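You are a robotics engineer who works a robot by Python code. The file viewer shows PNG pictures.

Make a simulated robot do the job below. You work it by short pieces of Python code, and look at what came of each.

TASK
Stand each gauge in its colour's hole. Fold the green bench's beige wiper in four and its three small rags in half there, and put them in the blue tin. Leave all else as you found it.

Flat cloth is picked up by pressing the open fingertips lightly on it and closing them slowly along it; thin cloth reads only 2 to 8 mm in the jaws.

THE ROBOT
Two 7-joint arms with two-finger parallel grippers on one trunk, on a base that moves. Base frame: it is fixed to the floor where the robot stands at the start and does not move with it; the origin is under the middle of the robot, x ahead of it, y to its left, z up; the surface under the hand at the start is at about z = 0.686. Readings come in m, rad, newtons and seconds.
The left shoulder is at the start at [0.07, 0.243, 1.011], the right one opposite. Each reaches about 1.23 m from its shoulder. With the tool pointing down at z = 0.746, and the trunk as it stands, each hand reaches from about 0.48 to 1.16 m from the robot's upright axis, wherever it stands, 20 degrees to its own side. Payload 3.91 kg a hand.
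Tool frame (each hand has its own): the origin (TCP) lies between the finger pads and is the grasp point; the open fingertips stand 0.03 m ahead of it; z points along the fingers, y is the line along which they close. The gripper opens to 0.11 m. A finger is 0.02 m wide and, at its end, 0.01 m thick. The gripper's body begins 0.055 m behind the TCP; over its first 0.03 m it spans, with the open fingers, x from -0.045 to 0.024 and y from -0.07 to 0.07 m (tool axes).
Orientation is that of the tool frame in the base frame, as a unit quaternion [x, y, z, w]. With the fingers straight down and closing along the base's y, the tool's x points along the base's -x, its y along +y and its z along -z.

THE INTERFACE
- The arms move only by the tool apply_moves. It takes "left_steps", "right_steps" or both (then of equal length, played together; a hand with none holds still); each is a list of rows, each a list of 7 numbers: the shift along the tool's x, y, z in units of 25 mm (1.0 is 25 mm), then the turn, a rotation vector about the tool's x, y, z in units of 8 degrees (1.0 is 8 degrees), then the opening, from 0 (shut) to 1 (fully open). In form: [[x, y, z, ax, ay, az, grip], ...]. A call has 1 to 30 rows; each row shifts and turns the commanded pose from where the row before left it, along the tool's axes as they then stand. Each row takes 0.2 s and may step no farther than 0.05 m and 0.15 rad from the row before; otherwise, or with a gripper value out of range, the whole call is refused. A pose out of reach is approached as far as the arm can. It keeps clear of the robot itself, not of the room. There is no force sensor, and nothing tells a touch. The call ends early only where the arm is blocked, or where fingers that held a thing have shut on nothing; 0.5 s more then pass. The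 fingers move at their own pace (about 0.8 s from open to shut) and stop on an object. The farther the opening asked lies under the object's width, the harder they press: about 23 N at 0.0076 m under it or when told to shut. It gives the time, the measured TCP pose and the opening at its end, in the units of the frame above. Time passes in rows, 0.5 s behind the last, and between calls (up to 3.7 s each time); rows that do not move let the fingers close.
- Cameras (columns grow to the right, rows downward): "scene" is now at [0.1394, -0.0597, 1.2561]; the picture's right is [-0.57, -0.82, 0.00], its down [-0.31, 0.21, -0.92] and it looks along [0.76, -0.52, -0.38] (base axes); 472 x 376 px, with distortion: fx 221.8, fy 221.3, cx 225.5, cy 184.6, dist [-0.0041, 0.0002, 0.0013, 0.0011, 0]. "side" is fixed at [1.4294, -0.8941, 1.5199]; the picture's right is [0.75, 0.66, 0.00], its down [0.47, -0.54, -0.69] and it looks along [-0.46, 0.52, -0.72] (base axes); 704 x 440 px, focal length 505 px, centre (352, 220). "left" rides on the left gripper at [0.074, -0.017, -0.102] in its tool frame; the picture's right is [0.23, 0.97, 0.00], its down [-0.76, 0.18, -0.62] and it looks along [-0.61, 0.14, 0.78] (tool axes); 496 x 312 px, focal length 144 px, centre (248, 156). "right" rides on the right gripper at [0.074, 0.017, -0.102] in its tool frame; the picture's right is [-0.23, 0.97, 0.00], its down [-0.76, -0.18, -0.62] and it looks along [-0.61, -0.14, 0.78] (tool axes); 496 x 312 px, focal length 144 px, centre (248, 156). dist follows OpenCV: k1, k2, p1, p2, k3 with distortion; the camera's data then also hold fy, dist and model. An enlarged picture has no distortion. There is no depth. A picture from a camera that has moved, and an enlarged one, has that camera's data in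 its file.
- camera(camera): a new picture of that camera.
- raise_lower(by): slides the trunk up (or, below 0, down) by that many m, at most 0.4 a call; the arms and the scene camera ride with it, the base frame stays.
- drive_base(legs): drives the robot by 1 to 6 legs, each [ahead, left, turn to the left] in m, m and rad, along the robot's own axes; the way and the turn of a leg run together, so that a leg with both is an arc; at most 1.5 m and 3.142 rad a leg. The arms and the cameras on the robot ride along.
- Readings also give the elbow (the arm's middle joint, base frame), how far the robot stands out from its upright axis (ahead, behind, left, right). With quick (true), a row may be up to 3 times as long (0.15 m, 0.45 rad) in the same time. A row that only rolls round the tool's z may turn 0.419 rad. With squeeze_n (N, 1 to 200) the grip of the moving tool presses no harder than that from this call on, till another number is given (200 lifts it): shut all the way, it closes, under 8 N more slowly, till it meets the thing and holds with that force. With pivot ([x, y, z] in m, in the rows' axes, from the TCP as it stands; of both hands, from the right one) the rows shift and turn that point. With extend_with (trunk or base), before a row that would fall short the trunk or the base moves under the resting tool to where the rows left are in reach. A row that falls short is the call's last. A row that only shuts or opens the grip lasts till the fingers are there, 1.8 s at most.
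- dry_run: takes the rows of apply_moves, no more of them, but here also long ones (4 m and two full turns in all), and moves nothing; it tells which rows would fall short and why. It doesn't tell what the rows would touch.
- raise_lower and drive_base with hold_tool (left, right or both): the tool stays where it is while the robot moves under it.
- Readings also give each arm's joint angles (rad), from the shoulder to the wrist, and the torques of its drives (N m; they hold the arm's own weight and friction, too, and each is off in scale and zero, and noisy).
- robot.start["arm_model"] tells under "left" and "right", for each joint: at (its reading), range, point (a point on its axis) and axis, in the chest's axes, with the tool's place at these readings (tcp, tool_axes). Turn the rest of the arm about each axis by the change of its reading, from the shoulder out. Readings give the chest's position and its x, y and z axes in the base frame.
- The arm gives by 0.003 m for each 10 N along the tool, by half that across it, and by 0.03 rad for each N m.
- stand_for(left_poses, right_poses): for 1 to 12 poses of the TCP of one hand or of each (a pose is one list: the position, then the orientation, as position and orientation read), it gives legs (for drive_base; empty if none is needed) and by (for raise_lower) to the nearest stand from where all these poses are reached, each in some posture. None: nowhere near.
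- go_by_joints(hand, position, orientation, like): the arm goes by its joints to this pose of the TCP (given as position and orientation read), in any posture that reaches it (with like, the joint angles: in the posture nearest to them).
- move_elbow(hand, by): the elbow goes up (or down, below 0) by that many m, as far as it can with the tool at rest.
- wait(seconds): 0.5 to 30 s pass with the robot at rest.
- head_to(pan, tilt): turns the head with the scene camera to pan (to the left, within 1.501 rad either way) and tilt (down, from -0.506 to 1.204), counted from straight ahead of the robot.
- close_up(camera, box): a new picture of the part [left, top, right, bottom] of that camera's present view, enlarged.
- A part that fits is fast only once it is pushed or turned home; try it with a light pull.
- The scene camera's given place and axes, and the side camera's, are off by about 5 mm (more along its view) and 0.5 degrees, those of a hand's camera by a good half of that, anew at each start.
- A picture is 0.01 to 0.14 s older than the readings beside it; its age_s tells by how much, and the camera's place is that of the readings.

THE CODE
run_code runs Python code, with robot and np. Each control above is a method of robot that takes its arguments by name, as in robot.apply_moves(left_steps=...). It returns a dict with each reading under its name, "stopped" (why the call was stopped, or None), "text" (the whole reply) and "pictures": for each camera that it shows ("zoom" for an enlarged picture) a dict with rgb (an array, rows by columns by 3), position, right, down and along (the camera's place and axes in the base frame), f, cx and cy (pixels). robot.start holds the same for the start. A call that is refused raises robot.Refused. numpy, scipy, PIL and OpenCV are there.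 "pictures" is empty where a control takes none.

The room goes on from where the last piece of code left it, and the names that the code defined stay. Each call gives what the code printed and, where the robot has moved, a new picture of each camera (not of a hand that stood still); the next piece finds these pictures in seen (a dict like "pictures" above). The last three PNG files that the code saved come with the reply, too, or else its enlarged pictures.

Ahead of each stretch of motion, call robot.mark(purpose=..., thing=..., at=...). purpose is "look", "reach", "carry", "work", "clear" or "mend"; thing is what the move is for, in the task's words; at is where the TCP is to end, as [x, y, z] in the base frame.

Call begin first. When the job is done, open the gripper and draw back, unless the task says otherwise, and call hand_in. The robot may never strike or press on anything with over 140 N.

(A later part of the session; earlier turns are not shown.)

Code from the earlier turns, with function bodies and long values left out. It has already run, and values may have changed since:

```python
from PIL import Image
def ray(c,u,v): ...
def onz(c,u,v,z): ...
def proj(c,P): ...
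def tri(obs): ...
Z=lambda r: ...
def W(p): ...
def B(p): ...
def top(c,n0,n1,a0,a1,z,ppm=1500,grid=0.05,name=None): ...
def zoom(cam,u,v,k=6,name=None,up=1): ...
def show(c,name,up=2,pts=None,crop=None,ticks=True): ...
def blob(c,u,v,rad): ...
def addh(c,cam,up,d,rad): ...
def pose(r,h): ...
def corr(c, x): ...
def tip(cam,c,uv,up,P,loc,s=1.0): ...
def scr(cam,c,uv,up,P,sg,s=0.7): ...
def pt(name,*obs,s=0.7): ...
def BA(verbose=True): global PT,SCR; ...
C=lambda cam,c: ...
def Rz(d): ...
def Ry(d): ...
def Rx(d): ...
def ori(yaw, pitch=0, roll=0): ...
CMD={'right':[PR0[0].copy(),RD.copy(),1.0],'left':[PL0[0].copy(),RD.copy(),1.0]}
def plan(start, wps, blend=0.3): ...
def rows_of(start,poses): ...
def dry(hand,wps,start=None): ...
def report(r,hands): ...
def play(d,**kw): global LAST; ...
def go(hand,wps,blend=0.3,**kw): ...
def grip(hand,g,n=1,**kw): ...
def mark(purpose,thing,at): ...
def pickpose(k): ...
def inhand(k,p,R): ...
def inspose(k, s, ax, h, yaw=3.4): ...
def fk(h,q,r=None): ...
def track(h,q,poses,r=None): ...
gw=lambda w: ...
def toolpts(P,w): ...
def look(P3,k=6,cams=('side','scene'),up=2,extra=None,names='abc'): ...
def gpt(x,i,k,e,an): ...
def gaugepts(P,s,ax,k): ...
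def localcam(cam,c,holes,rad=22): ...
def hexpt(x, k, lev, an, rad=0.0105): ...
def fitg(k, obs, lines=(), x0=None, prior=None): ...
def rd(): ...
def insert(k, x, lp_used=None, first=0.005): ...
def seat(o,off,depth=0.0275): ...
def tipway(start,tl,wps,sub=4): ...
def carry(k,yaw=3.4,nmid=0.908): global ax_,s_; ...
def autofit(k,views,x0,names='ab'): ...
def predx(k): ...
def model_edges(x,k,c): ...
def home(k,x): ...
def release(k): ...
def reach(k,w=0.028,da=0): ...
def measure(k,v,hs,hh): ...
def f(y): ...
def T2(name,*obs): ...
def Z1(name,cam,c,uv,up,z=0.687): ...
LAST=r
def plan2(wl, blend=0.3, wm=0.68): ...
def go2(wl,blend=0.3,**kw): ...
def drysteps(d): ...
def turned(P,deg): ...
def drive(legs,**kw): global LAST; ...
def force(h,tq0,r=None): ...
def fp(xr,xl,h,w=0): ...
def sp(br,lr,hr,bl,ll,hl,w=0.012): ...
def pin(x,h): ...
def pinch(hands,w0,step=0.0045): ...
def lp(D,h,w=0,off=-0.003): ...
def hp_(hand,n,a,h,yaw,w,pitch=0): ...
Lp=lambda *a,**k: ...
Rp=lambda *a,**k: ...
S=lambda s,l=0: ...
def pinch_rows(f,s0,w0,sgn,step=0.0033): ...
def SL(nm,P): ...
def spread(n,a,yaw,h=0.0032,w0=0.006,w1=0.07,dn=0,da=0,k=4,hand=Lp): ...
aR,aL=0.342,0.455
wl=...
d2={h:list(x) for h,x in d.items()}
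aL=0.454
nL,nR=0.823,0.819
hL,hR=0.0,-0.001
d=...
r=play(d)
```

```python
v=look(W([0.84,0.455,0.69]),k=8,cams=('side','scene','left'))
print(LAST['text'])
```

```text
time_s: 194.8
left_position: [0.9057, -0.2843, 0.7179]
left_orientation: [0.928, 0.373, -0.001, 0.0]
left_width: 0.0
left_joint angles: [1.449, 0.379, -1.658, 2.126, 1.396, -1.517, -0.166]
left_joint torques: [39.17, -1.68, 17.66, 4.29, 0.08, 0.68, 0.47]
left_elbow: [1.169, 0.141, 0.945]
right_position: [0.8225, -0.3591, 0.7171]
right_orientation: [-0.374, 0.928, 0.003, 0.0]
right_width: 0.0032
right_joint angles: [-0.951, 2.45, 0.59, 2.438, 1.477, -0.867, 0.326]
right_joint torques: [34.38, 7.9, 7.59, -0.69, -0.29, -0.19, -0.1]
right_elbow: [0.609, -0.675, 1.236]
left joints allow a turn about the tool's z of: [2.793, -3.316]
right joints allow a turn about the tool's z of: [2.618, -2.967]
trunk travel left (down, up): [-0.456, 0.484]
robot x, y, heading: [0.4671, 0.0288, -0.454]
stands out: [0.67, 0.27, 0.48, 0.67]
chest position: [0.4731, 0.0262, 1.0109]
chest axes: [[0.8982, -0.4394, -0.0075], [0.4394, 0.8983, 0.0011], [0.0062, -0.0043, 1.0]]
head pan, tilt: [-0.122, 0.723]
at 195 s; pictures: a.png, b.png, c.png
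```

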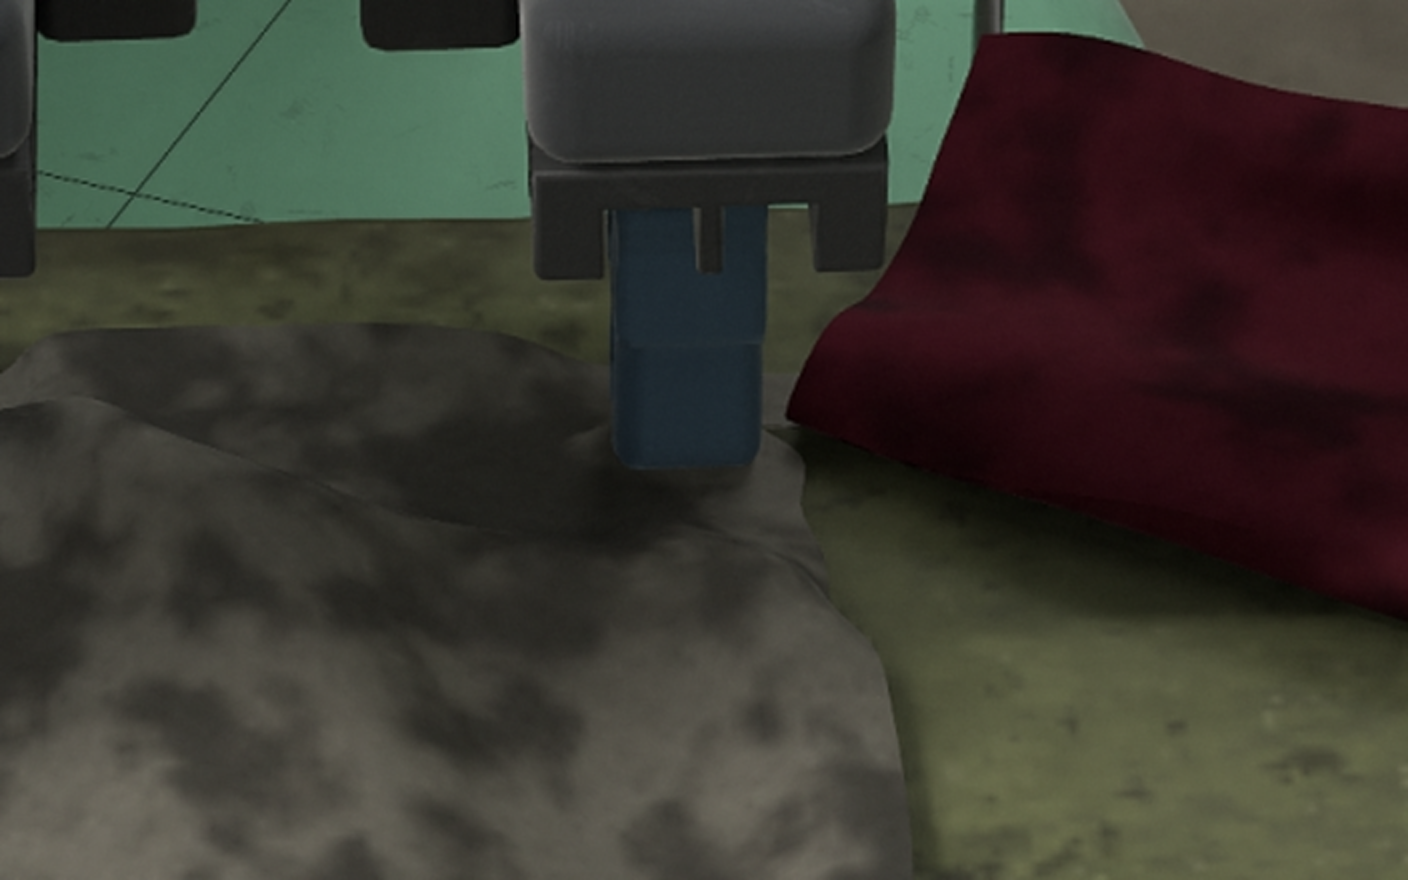

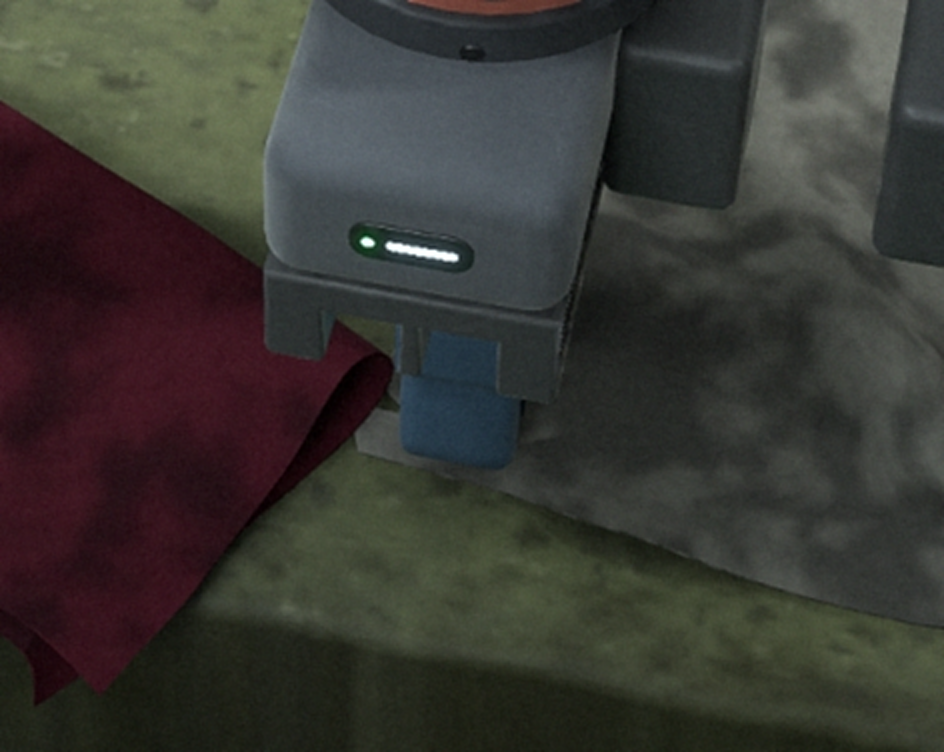

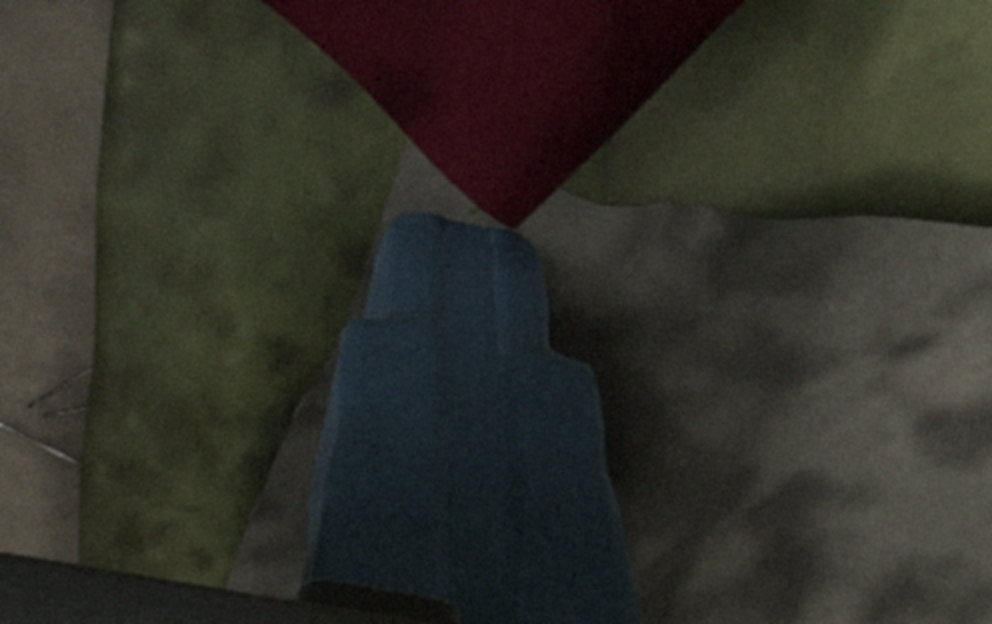

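```python
mark('mend','grey rag',Lp(0.843,aL,0.0,-90,0.034)[0])
r=play({'left':[Lp(0.8345,aL,0.008,-90,0.0),Lp(0.838,aL-0.001,0.016,-90,0.017),Lp(0.843,aL-0.001,0.018,-90,0.034)]})
v=look(W([0.84,0.455,0.69]),k=8,cams=('side','scene','left'))
```

```text
left B [0.8424 0.4535 0.7319] err mm [-0.6324  0.5302 -0.1   ] rot err deg [-0.0204  0.2554 -0.2057] w 0.0344 elbow [0.7142 0.9368 0.957 ] q [1.47, 0.372, -1.649, 2.112, 1.426, -1.522, -0.176]
t 195.7 stopped None chest [0.4738, 0.0256, 1.011]
at 196 s; pictures: scene, left, side, a.png, b.png, c.png
```

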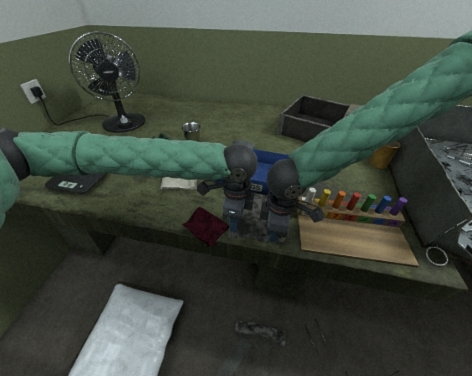

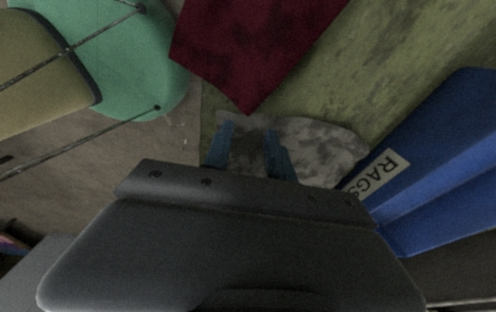

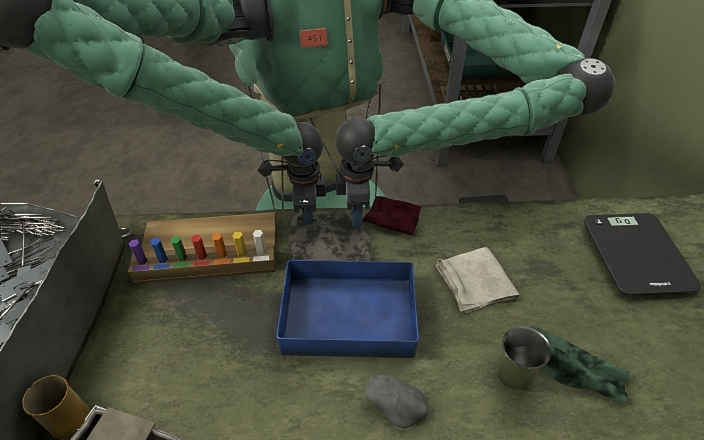

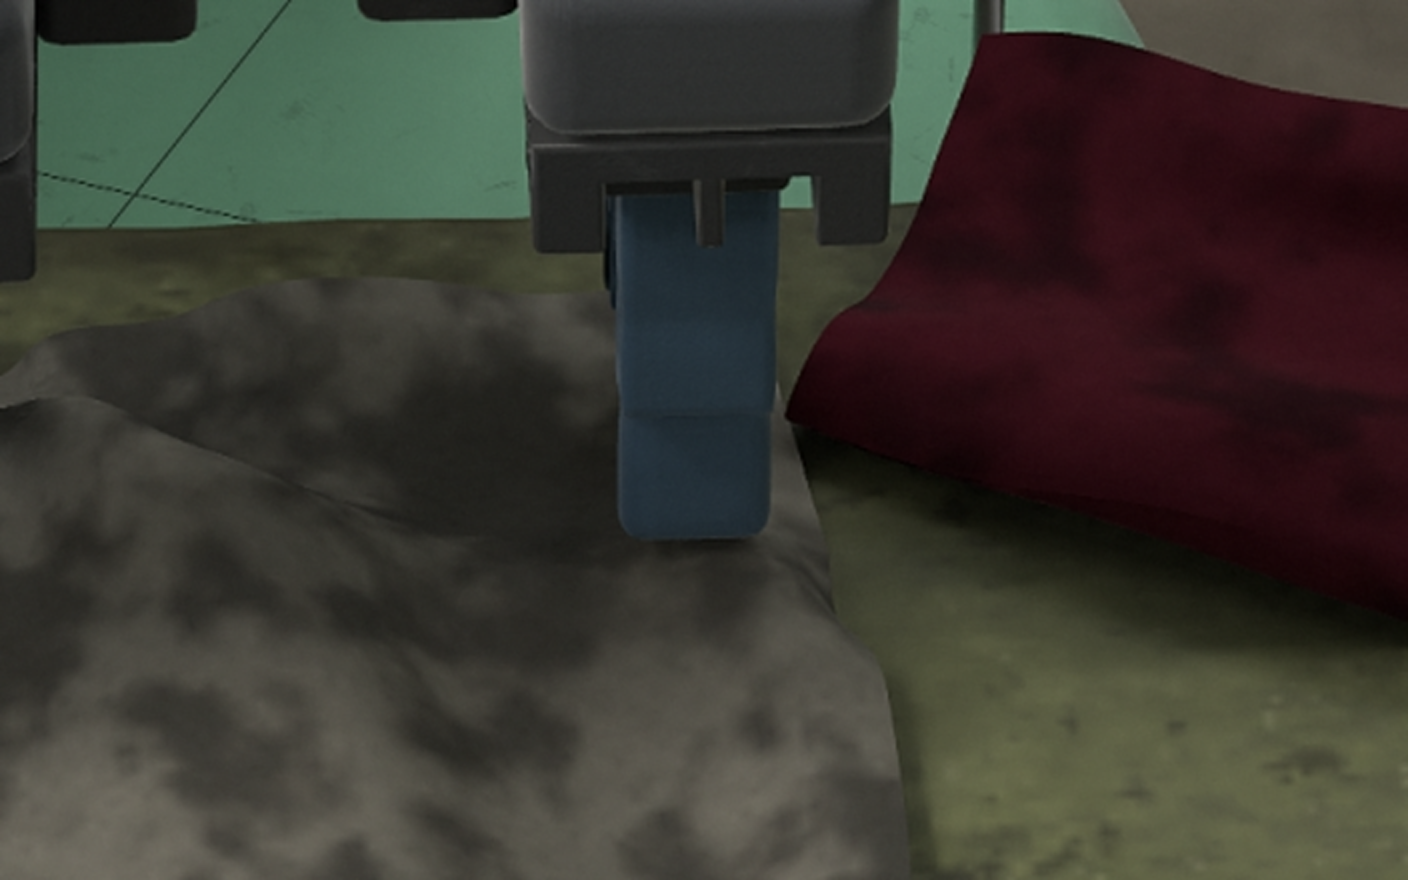

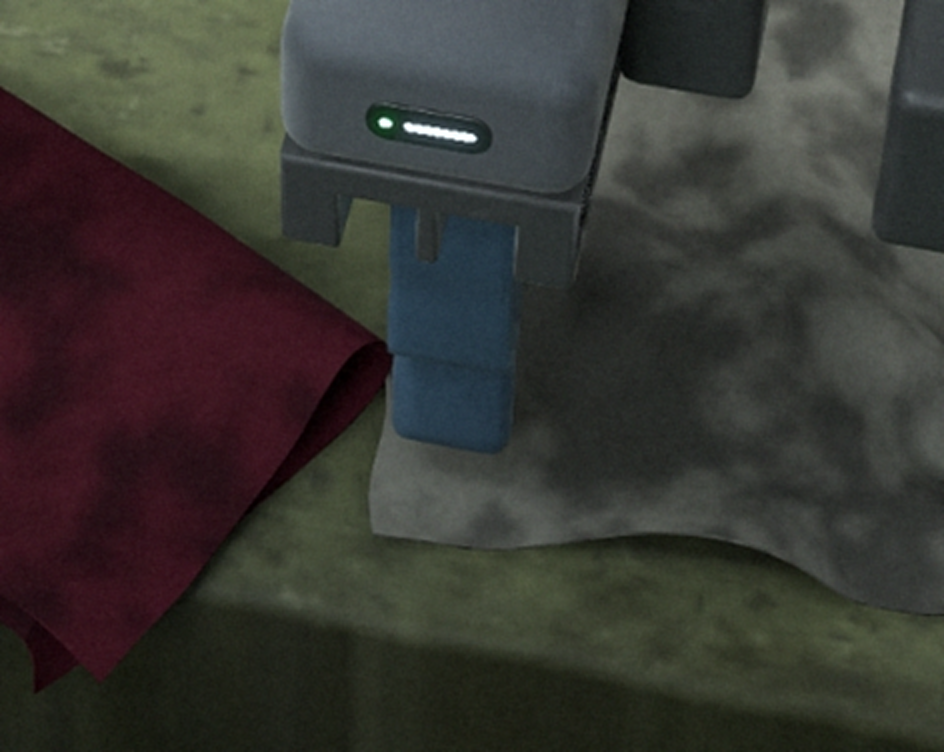

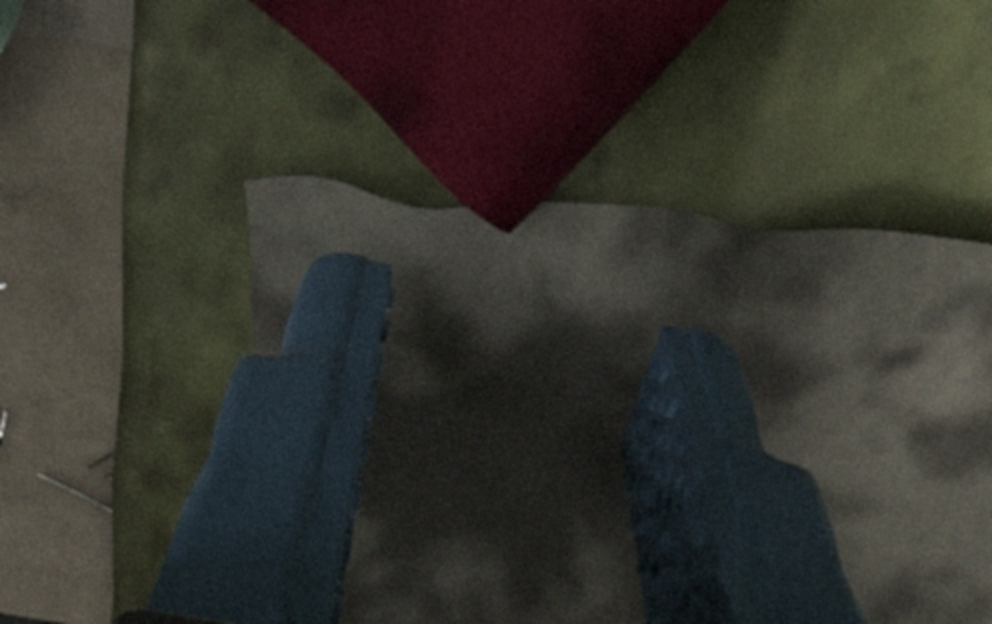

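```python
print(Z1('NL','left',v['left'],(246,181),2,0.690),Z1('NL','scene',v['scene'],(372,533),2,0.690))
aL=0.451;nL=0.827;hL=-0.0006;w0=0.034
d=plan2([({'left':Lp(nL+0.002,aL,0.014,-90,w0)},0.07),({'left':Lp(nL,aL,0.006,-90,w0)},0.04),({'left':Lp(nL,aL,hL,-90,w0)},0.025)],0.2)
d['left']+=[Lp(nL,aL,hL-0.0001,-90,w0)]
d['left']+=pinch_rows(lambda s,w:Lp(s,aL,hL,-90,w),nL,w0,1)
d['left']+=[d['left'][-1]]
r=play(d)
print(r['left_width'],r['right_width'])
v=look(W([0.84,0.42,0.70]),k=5,cams=('side','scene','left'))
```

```text
NL [0.8048 0.466  0.69  ]
NL [0.8016 0.4647 0.69  ]
[0.8048 0.466  0.69  ] [0.8016 0.4647 0.69  ]
left B [0.842  0.451  0.7178] err mm [-0.7622 -0.0224  4.4   ] rot err deg [-0.0429 -0.1062 -0.2057] w 0.0023 elbow [0.7143 0.934  0.947 ] q [1.452, 0.368, -1.66, 2.105, 1.398, -1.515, -0.173]
t 203.8 stopped None chest [0.473, 0.0261, 1.0111]
0.0023 0.0032
at 204 s; pictures: scene, left, side, a.png, b.png, c.png
```

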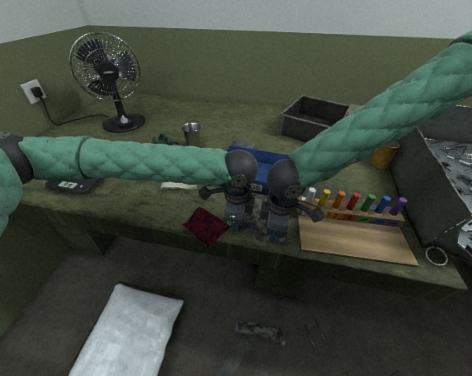

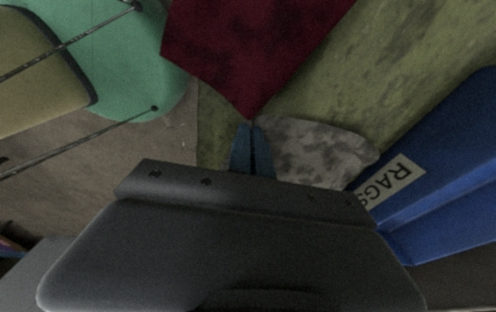

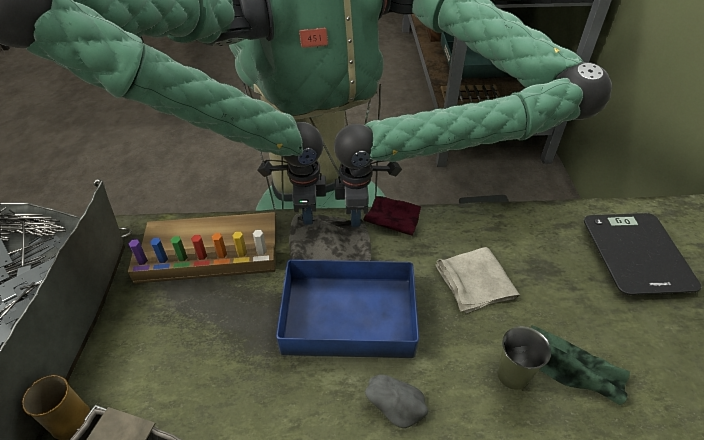

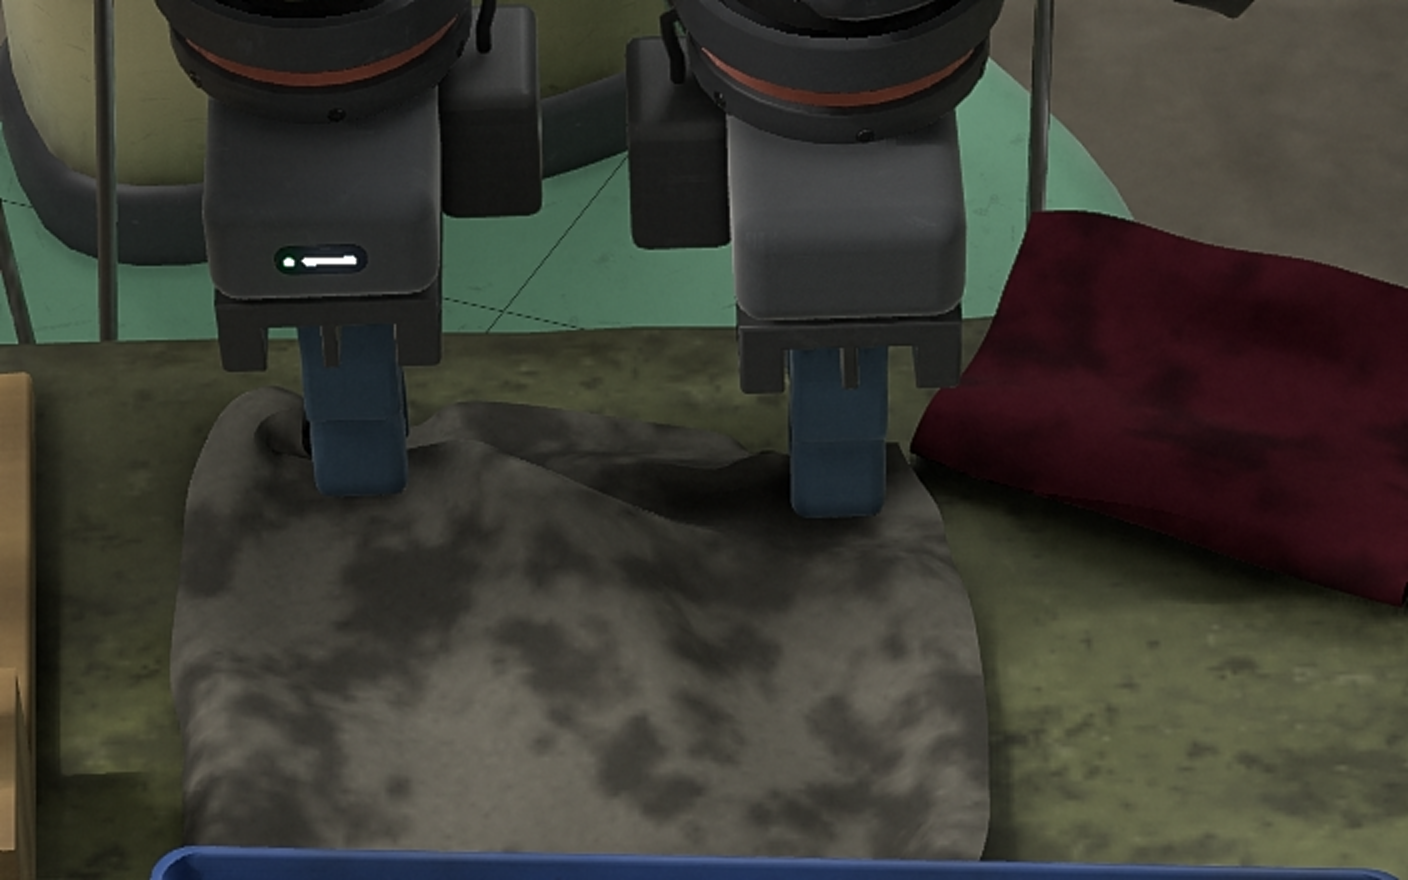

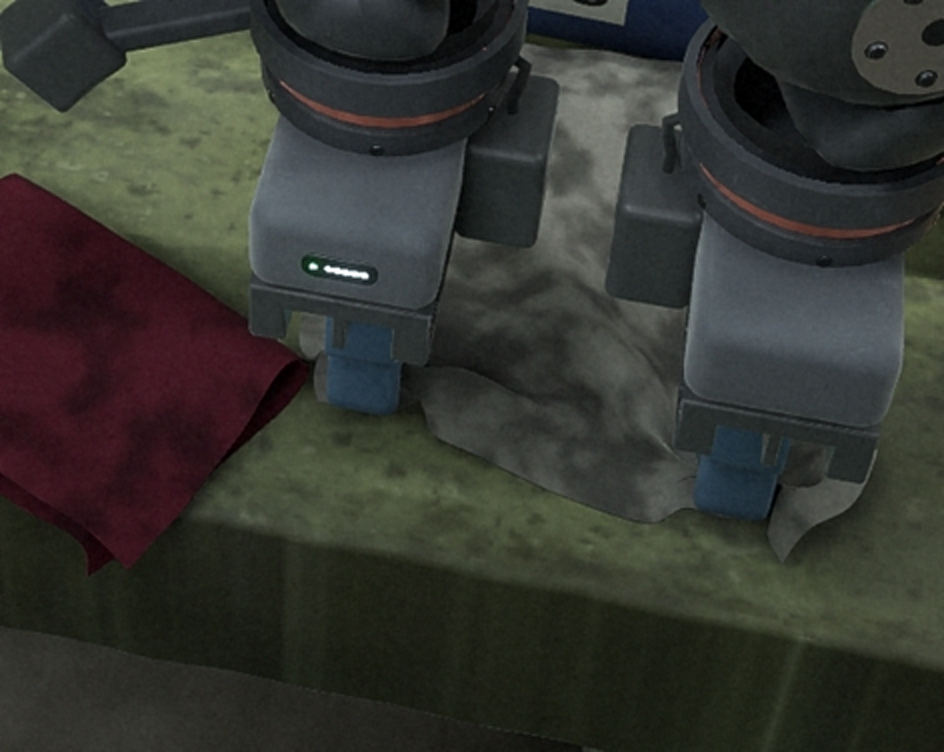

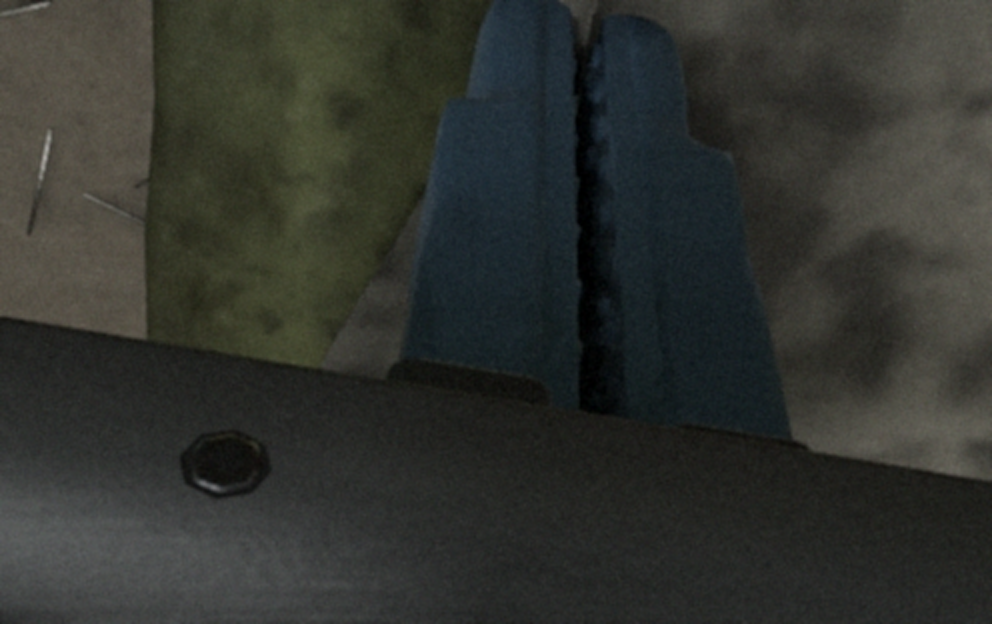

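```python
nL0=B(CMD['left'][0])[0];nR0=B(CMD['right'][0])[0];print(nL0,nR0)
mL,mR=0.8945,0.887
def arc(th):
    t=np.radians(th);f=min(1,th/100)
    return (Lp(mL-(mL-nL0)*np.cos(t),0.451+0.010*f,(mL-nL0)*np.sin(t)+0.002*f,-90,0),
            Rp(mR-(mR-nR0)*np.cos(t),0.342+0.003*f,(mR-nR0)*np.sin(t)+0.002*f,90,0))
ths=[6,16,30,45,60,75,90,104,116,125]
d={'left':[arc(t)[0] for t in ths],'right':[arc(t)[1] for t in ths]}
mark('work','grey rag',Lp(0.944,0.461,0.014,-90,0)[0])
r=play(d)
v=look(W([0.91,0.39,0.70]),k=4,cams=('side','scene'))
cl=robot.camera(camera='left')['pictures']['left'];cr=robot.camera(camera='right')['pictures']['right']
zl=zoom('left',290,150,2.2);zr=zoom('right',200,150,2.2)
Image.fromarray(np.clip(np.vstack([zl['rgb'],zr['rgb']])*1.5,0,255).astype(np.uint8)).resize((992,1248),Image.LANCZOS).save('c.png')
```

```text
0.8427499999999999 0.8307499999999999
left B [0.9241 0.4615 0.7584] err mm [-0.13    0.5331  0.0089] rot err deg [-0.2124  0.0858 -0.0994] w 0.0023 elbow [0.725  0.9235 0.974 ] q [1.504, 0.34, -1.607, 1.941, 1.484, -1.534, -0.318]
right B [0.9189 0.345  0.7642] err mm [-0.3912  0.0352  0.3227] rot err deg [-0.0429 -0.1062 -0.0994] w 0.002 elbow [ 0.8851 -0.0623  1.253 ] q [-0.871, 2.398, 0.614, 2.288, 1.695, -0.934, 0.042]
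t 206.3 stopped None chest [0.4744, 0.0247, 1.0098]
at 206 s; pictures: scene, right, left, side, a.png, b.png, c.png
```

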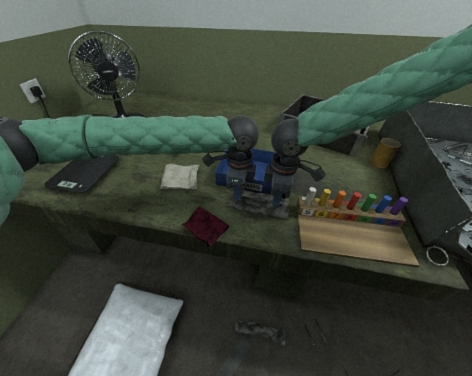

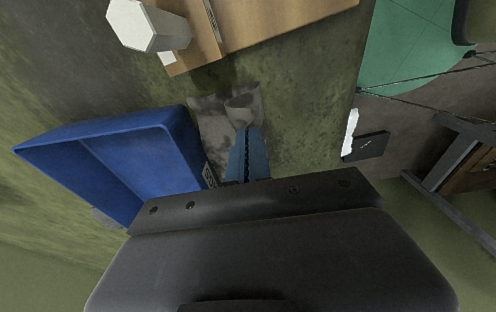

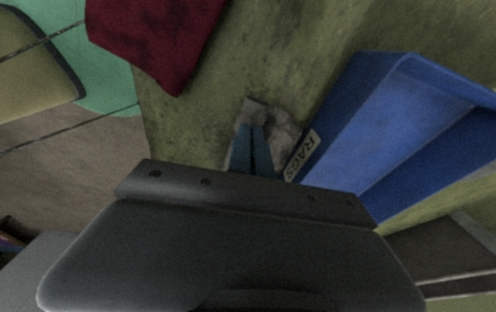

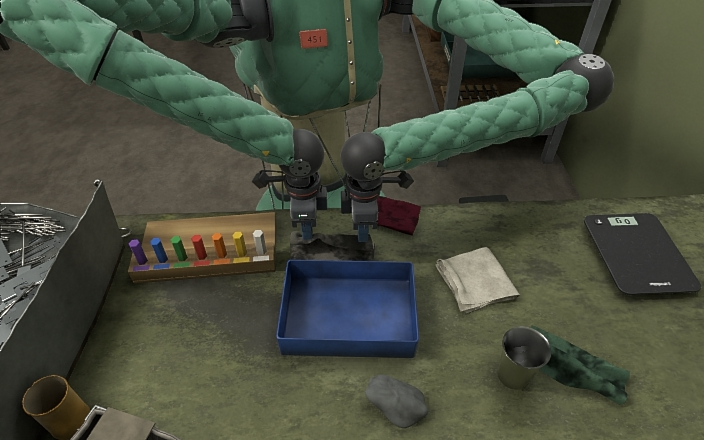

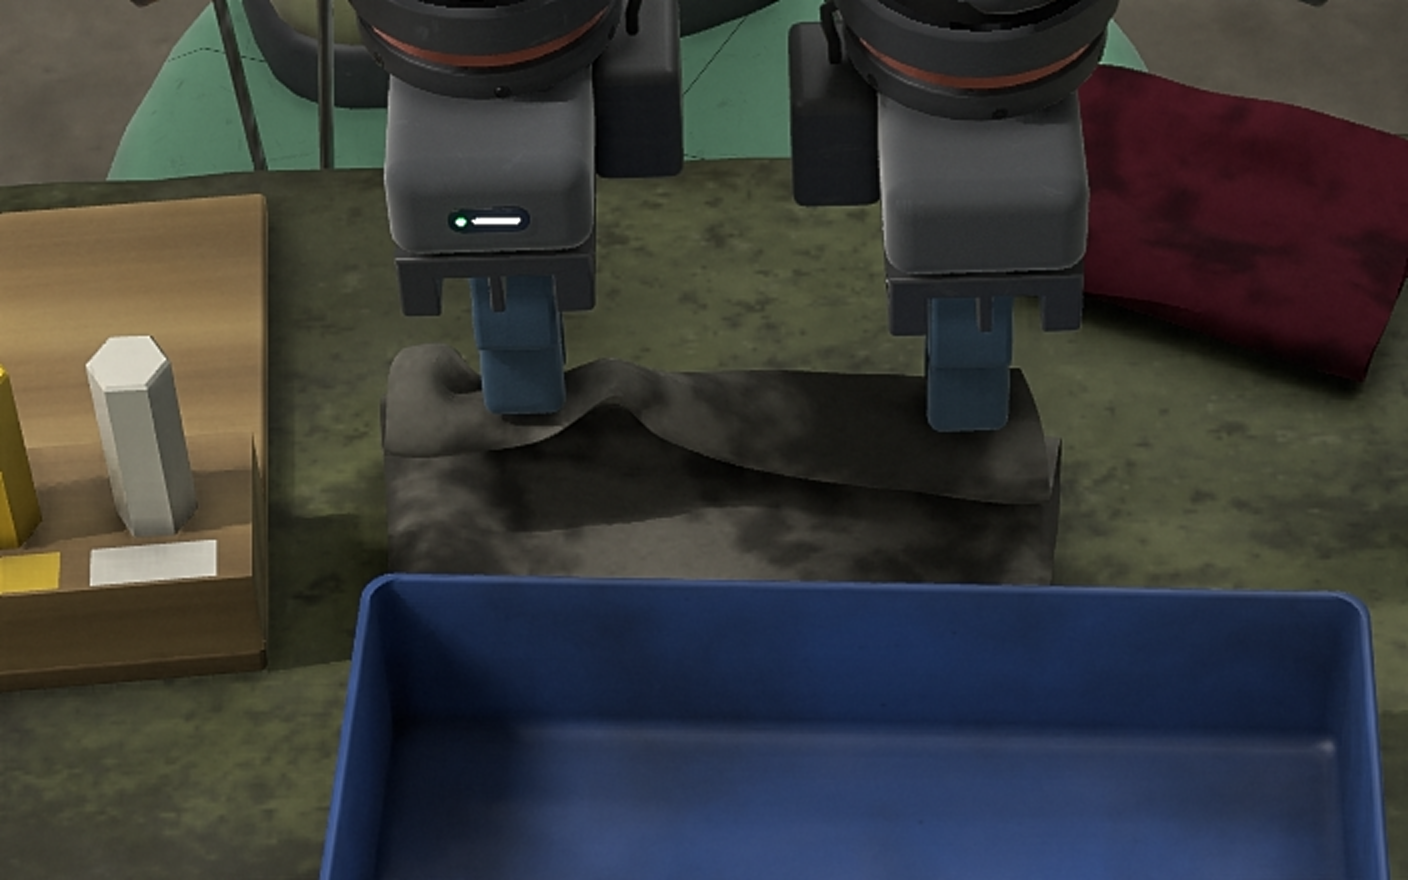

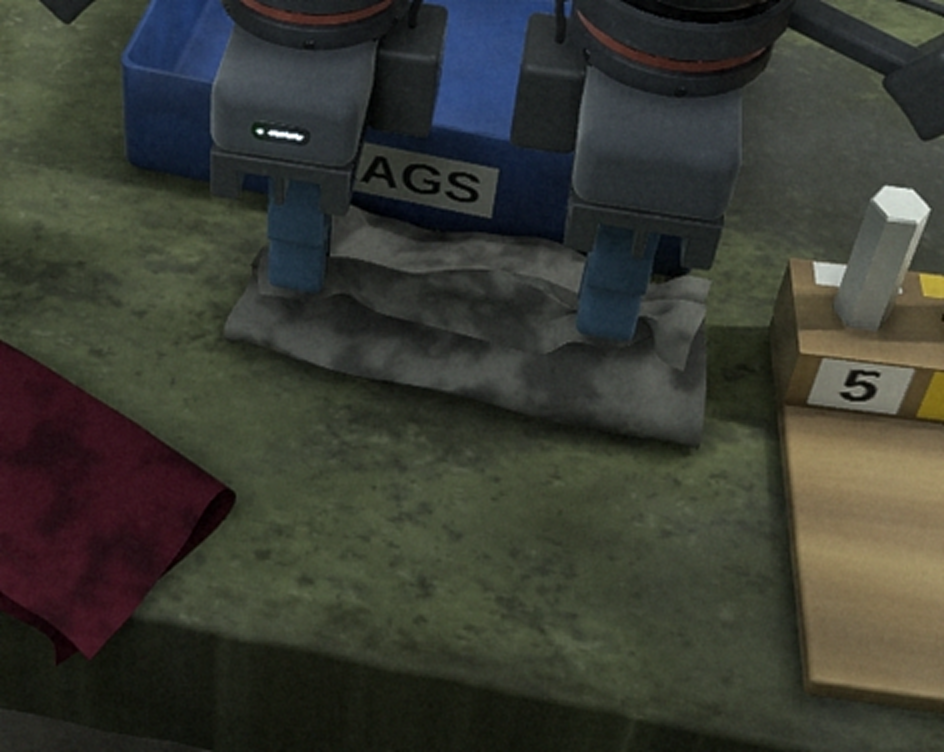

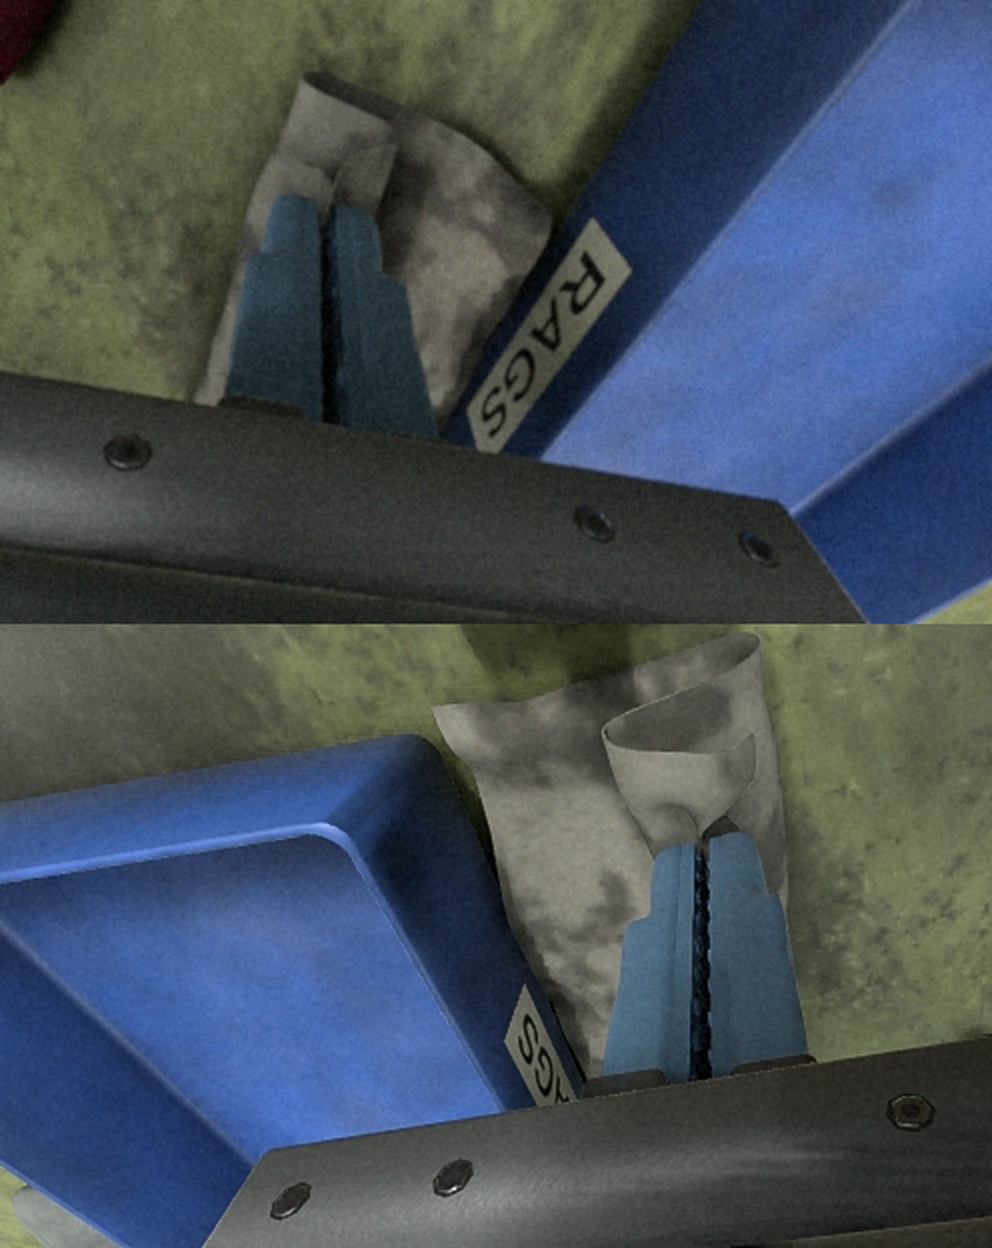

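```python
k=992/zl['rgb'].shape[1];print(zl['rgb'].shape,k)
FR=T2('FR',('right',zr,(434,707-624),k),('scene',v['scene'],(711,282),2))
CRr=T2('creaseR',('right',zr,(757,640-624),k),('scene',v['scene'],(698,440),2))
CL=T2('creaseL',('left',zl,(305,76),k),('scene',v['scene'],(226,330),2))
Z1('FL','left',zl,(550,215),k,0.692)
Z1('faredge','right',zr,(480,790-624),k,0.690);Z1('faredge','right',zr,(510,920-624),k,0.690)
Z1('faredge','scene',v['scene'],(470,233),2,0.692);Z1('faredge','scene',v['scene'],(360,210),2,0.692)
T2('S-bend R',('right',zr,(604,730-624),k),('side',v['side'],(385,452),2))
T2('S-bend L',('left',zl,(395,135),k),('side',v['side'],(1050,497),2))
T2('NR tip',('right',zr,(752,735-624),k),('scene',v['scene'],(685,368),2))
```

```text
(312, 496, 3) 2.0
FR [0.9833 0.3    0.6958] 0.6
creaseR [0.8974 0.3039 0.6974] 0.8
creaseL [0.9154 0.4886 0.695 ] 0.2
FL [0.9948 0.4659 0.692 ]
faredge [0.9842 0.3254 0.69  ]
faredge [0.9954 0.3709 0.69  ]
faredge [0.9947 0.3996 0.692 ]
faredge [0.9984 0.4472 0.692 ]
S-bend R [0.9342 0.3073 0.7259] 0.3
S-bend L [0.9399 0.4828 0.7049] 0.1
NR tip [0.9026 0.315  0.7296] 0.5
at 206 s; pictures: none, as the robot has not moved
```

```python
d={'left':[Lp(0.935,0.463,0.039,-90,0),Lp(0.945,0.464,0.031,-90,0),Lp(0.952,0.465,0.023,-90,0),Lp(0.957,0.465,0.015,-90,0)],
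   'right':[Rp(0.929,0.346,0.042,90,0),Rp(0.938,0.346,0.034,90,0),Rp(0.944,0.346,0.025,90,0),Rp(0.948,0.346,0.016,90,0)]}
r=play(d)
v0=look(W([0.94,0.39,0.70]),k=4,cams=('scene',))
mark('clear','grey rag',Lp(0.95,0.465,0.06,-90,0.028)[0])
d={'left':[Lp(0.958,0.465,0.0152,-90,0.014),Lp(0.959,0.465,0.016,-90,0.028),Lp(0.959,0.465,0.025,-90,0.028),Lp(0.957,0.465,0.045,-90,0.028),Lp(0.95,0.465,0.06,-90,0.028)],
   'right':[Rp(0.949,0.346,0.0162,90,0.014),Rp(0.95,0.346,0.017,90,0.028),Rp(0.95,0.346,0.026,90,0.028),Rp(0.948,0.346,0.045,90,0.028),Rp(0.94,0.346,0.06,90,0.028)]}
r=play(d)
def three(P,k=4,kl=2.2,uvl=(270,150),uvr=(220,150)):
    global zl,zr
    v=look(P,k=k,cams=('side','scene'))
    zl=zoom('left',*uvl,kl);zr=zoom('right',*uvr,kl)
    Image.fromarray(np.clip(np.vstack([zl['rgb'],zr['rgb']])*1.5,0,255).astype(np.uint8)).resize((992,1248),Image.LANCZOS).save('c.png')
    return v
v=three(W([0.93,0.39,0.70]))
```

```text
left B [0.9567 0.4654 0.7291] err mm [-0.3408  0.3554  0.1   ] rot err deg [-0.2124  0.0858 -0.0994] w 0.0023 elbow [0.7301 0.9144 0.958 ] q [1.475, 0.321, -1.625, 1.857, 1.452, -1.511, -0.379]
right B [0.9479 0.3467 0.732 ] err mm [-0.0908  0.7443  0.2   ] rot err deg [ 0.0633 -0.1491 -0.0994] w 0.0018 elbow [ 0.9004 -0.0493  1.235 ] q [-0.934, 2.416, 0.6, 2.218, 1.67, -0.901, 0.009]
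t 207.6 stopped None chest [0.4747, 0.0244, 1.0098]
left B [0.9495 0.4651 0.7746] err mm [-0.5497  0.0881  0.6   ] rot err deg [-0.1695  0.192  -0.0994] w 0.0283 elbow [0.7294 0.918  0.984 ] q [1.52, 0.328, -1.592, 1.885, 1.51, -1.546, -0.365]
right B [0.9395 0.3443 0.7759] err mm [-0.4634 -1.7357  0.1   ] rot err deg [ 0.2555  0.0204 -0.0566] w 0.0277 elbow [ 0.8817 -0.0688  1.254 ] q [-0.862, 2.384, 0.623, 2.25, 1.737, -0.953, -0.021]
t 209.8 stopped None chest [0.4743, 0.0246, 1.0103]
at 210 s; pictures: scene, right, left, side, a.png, b.png, c.png
```

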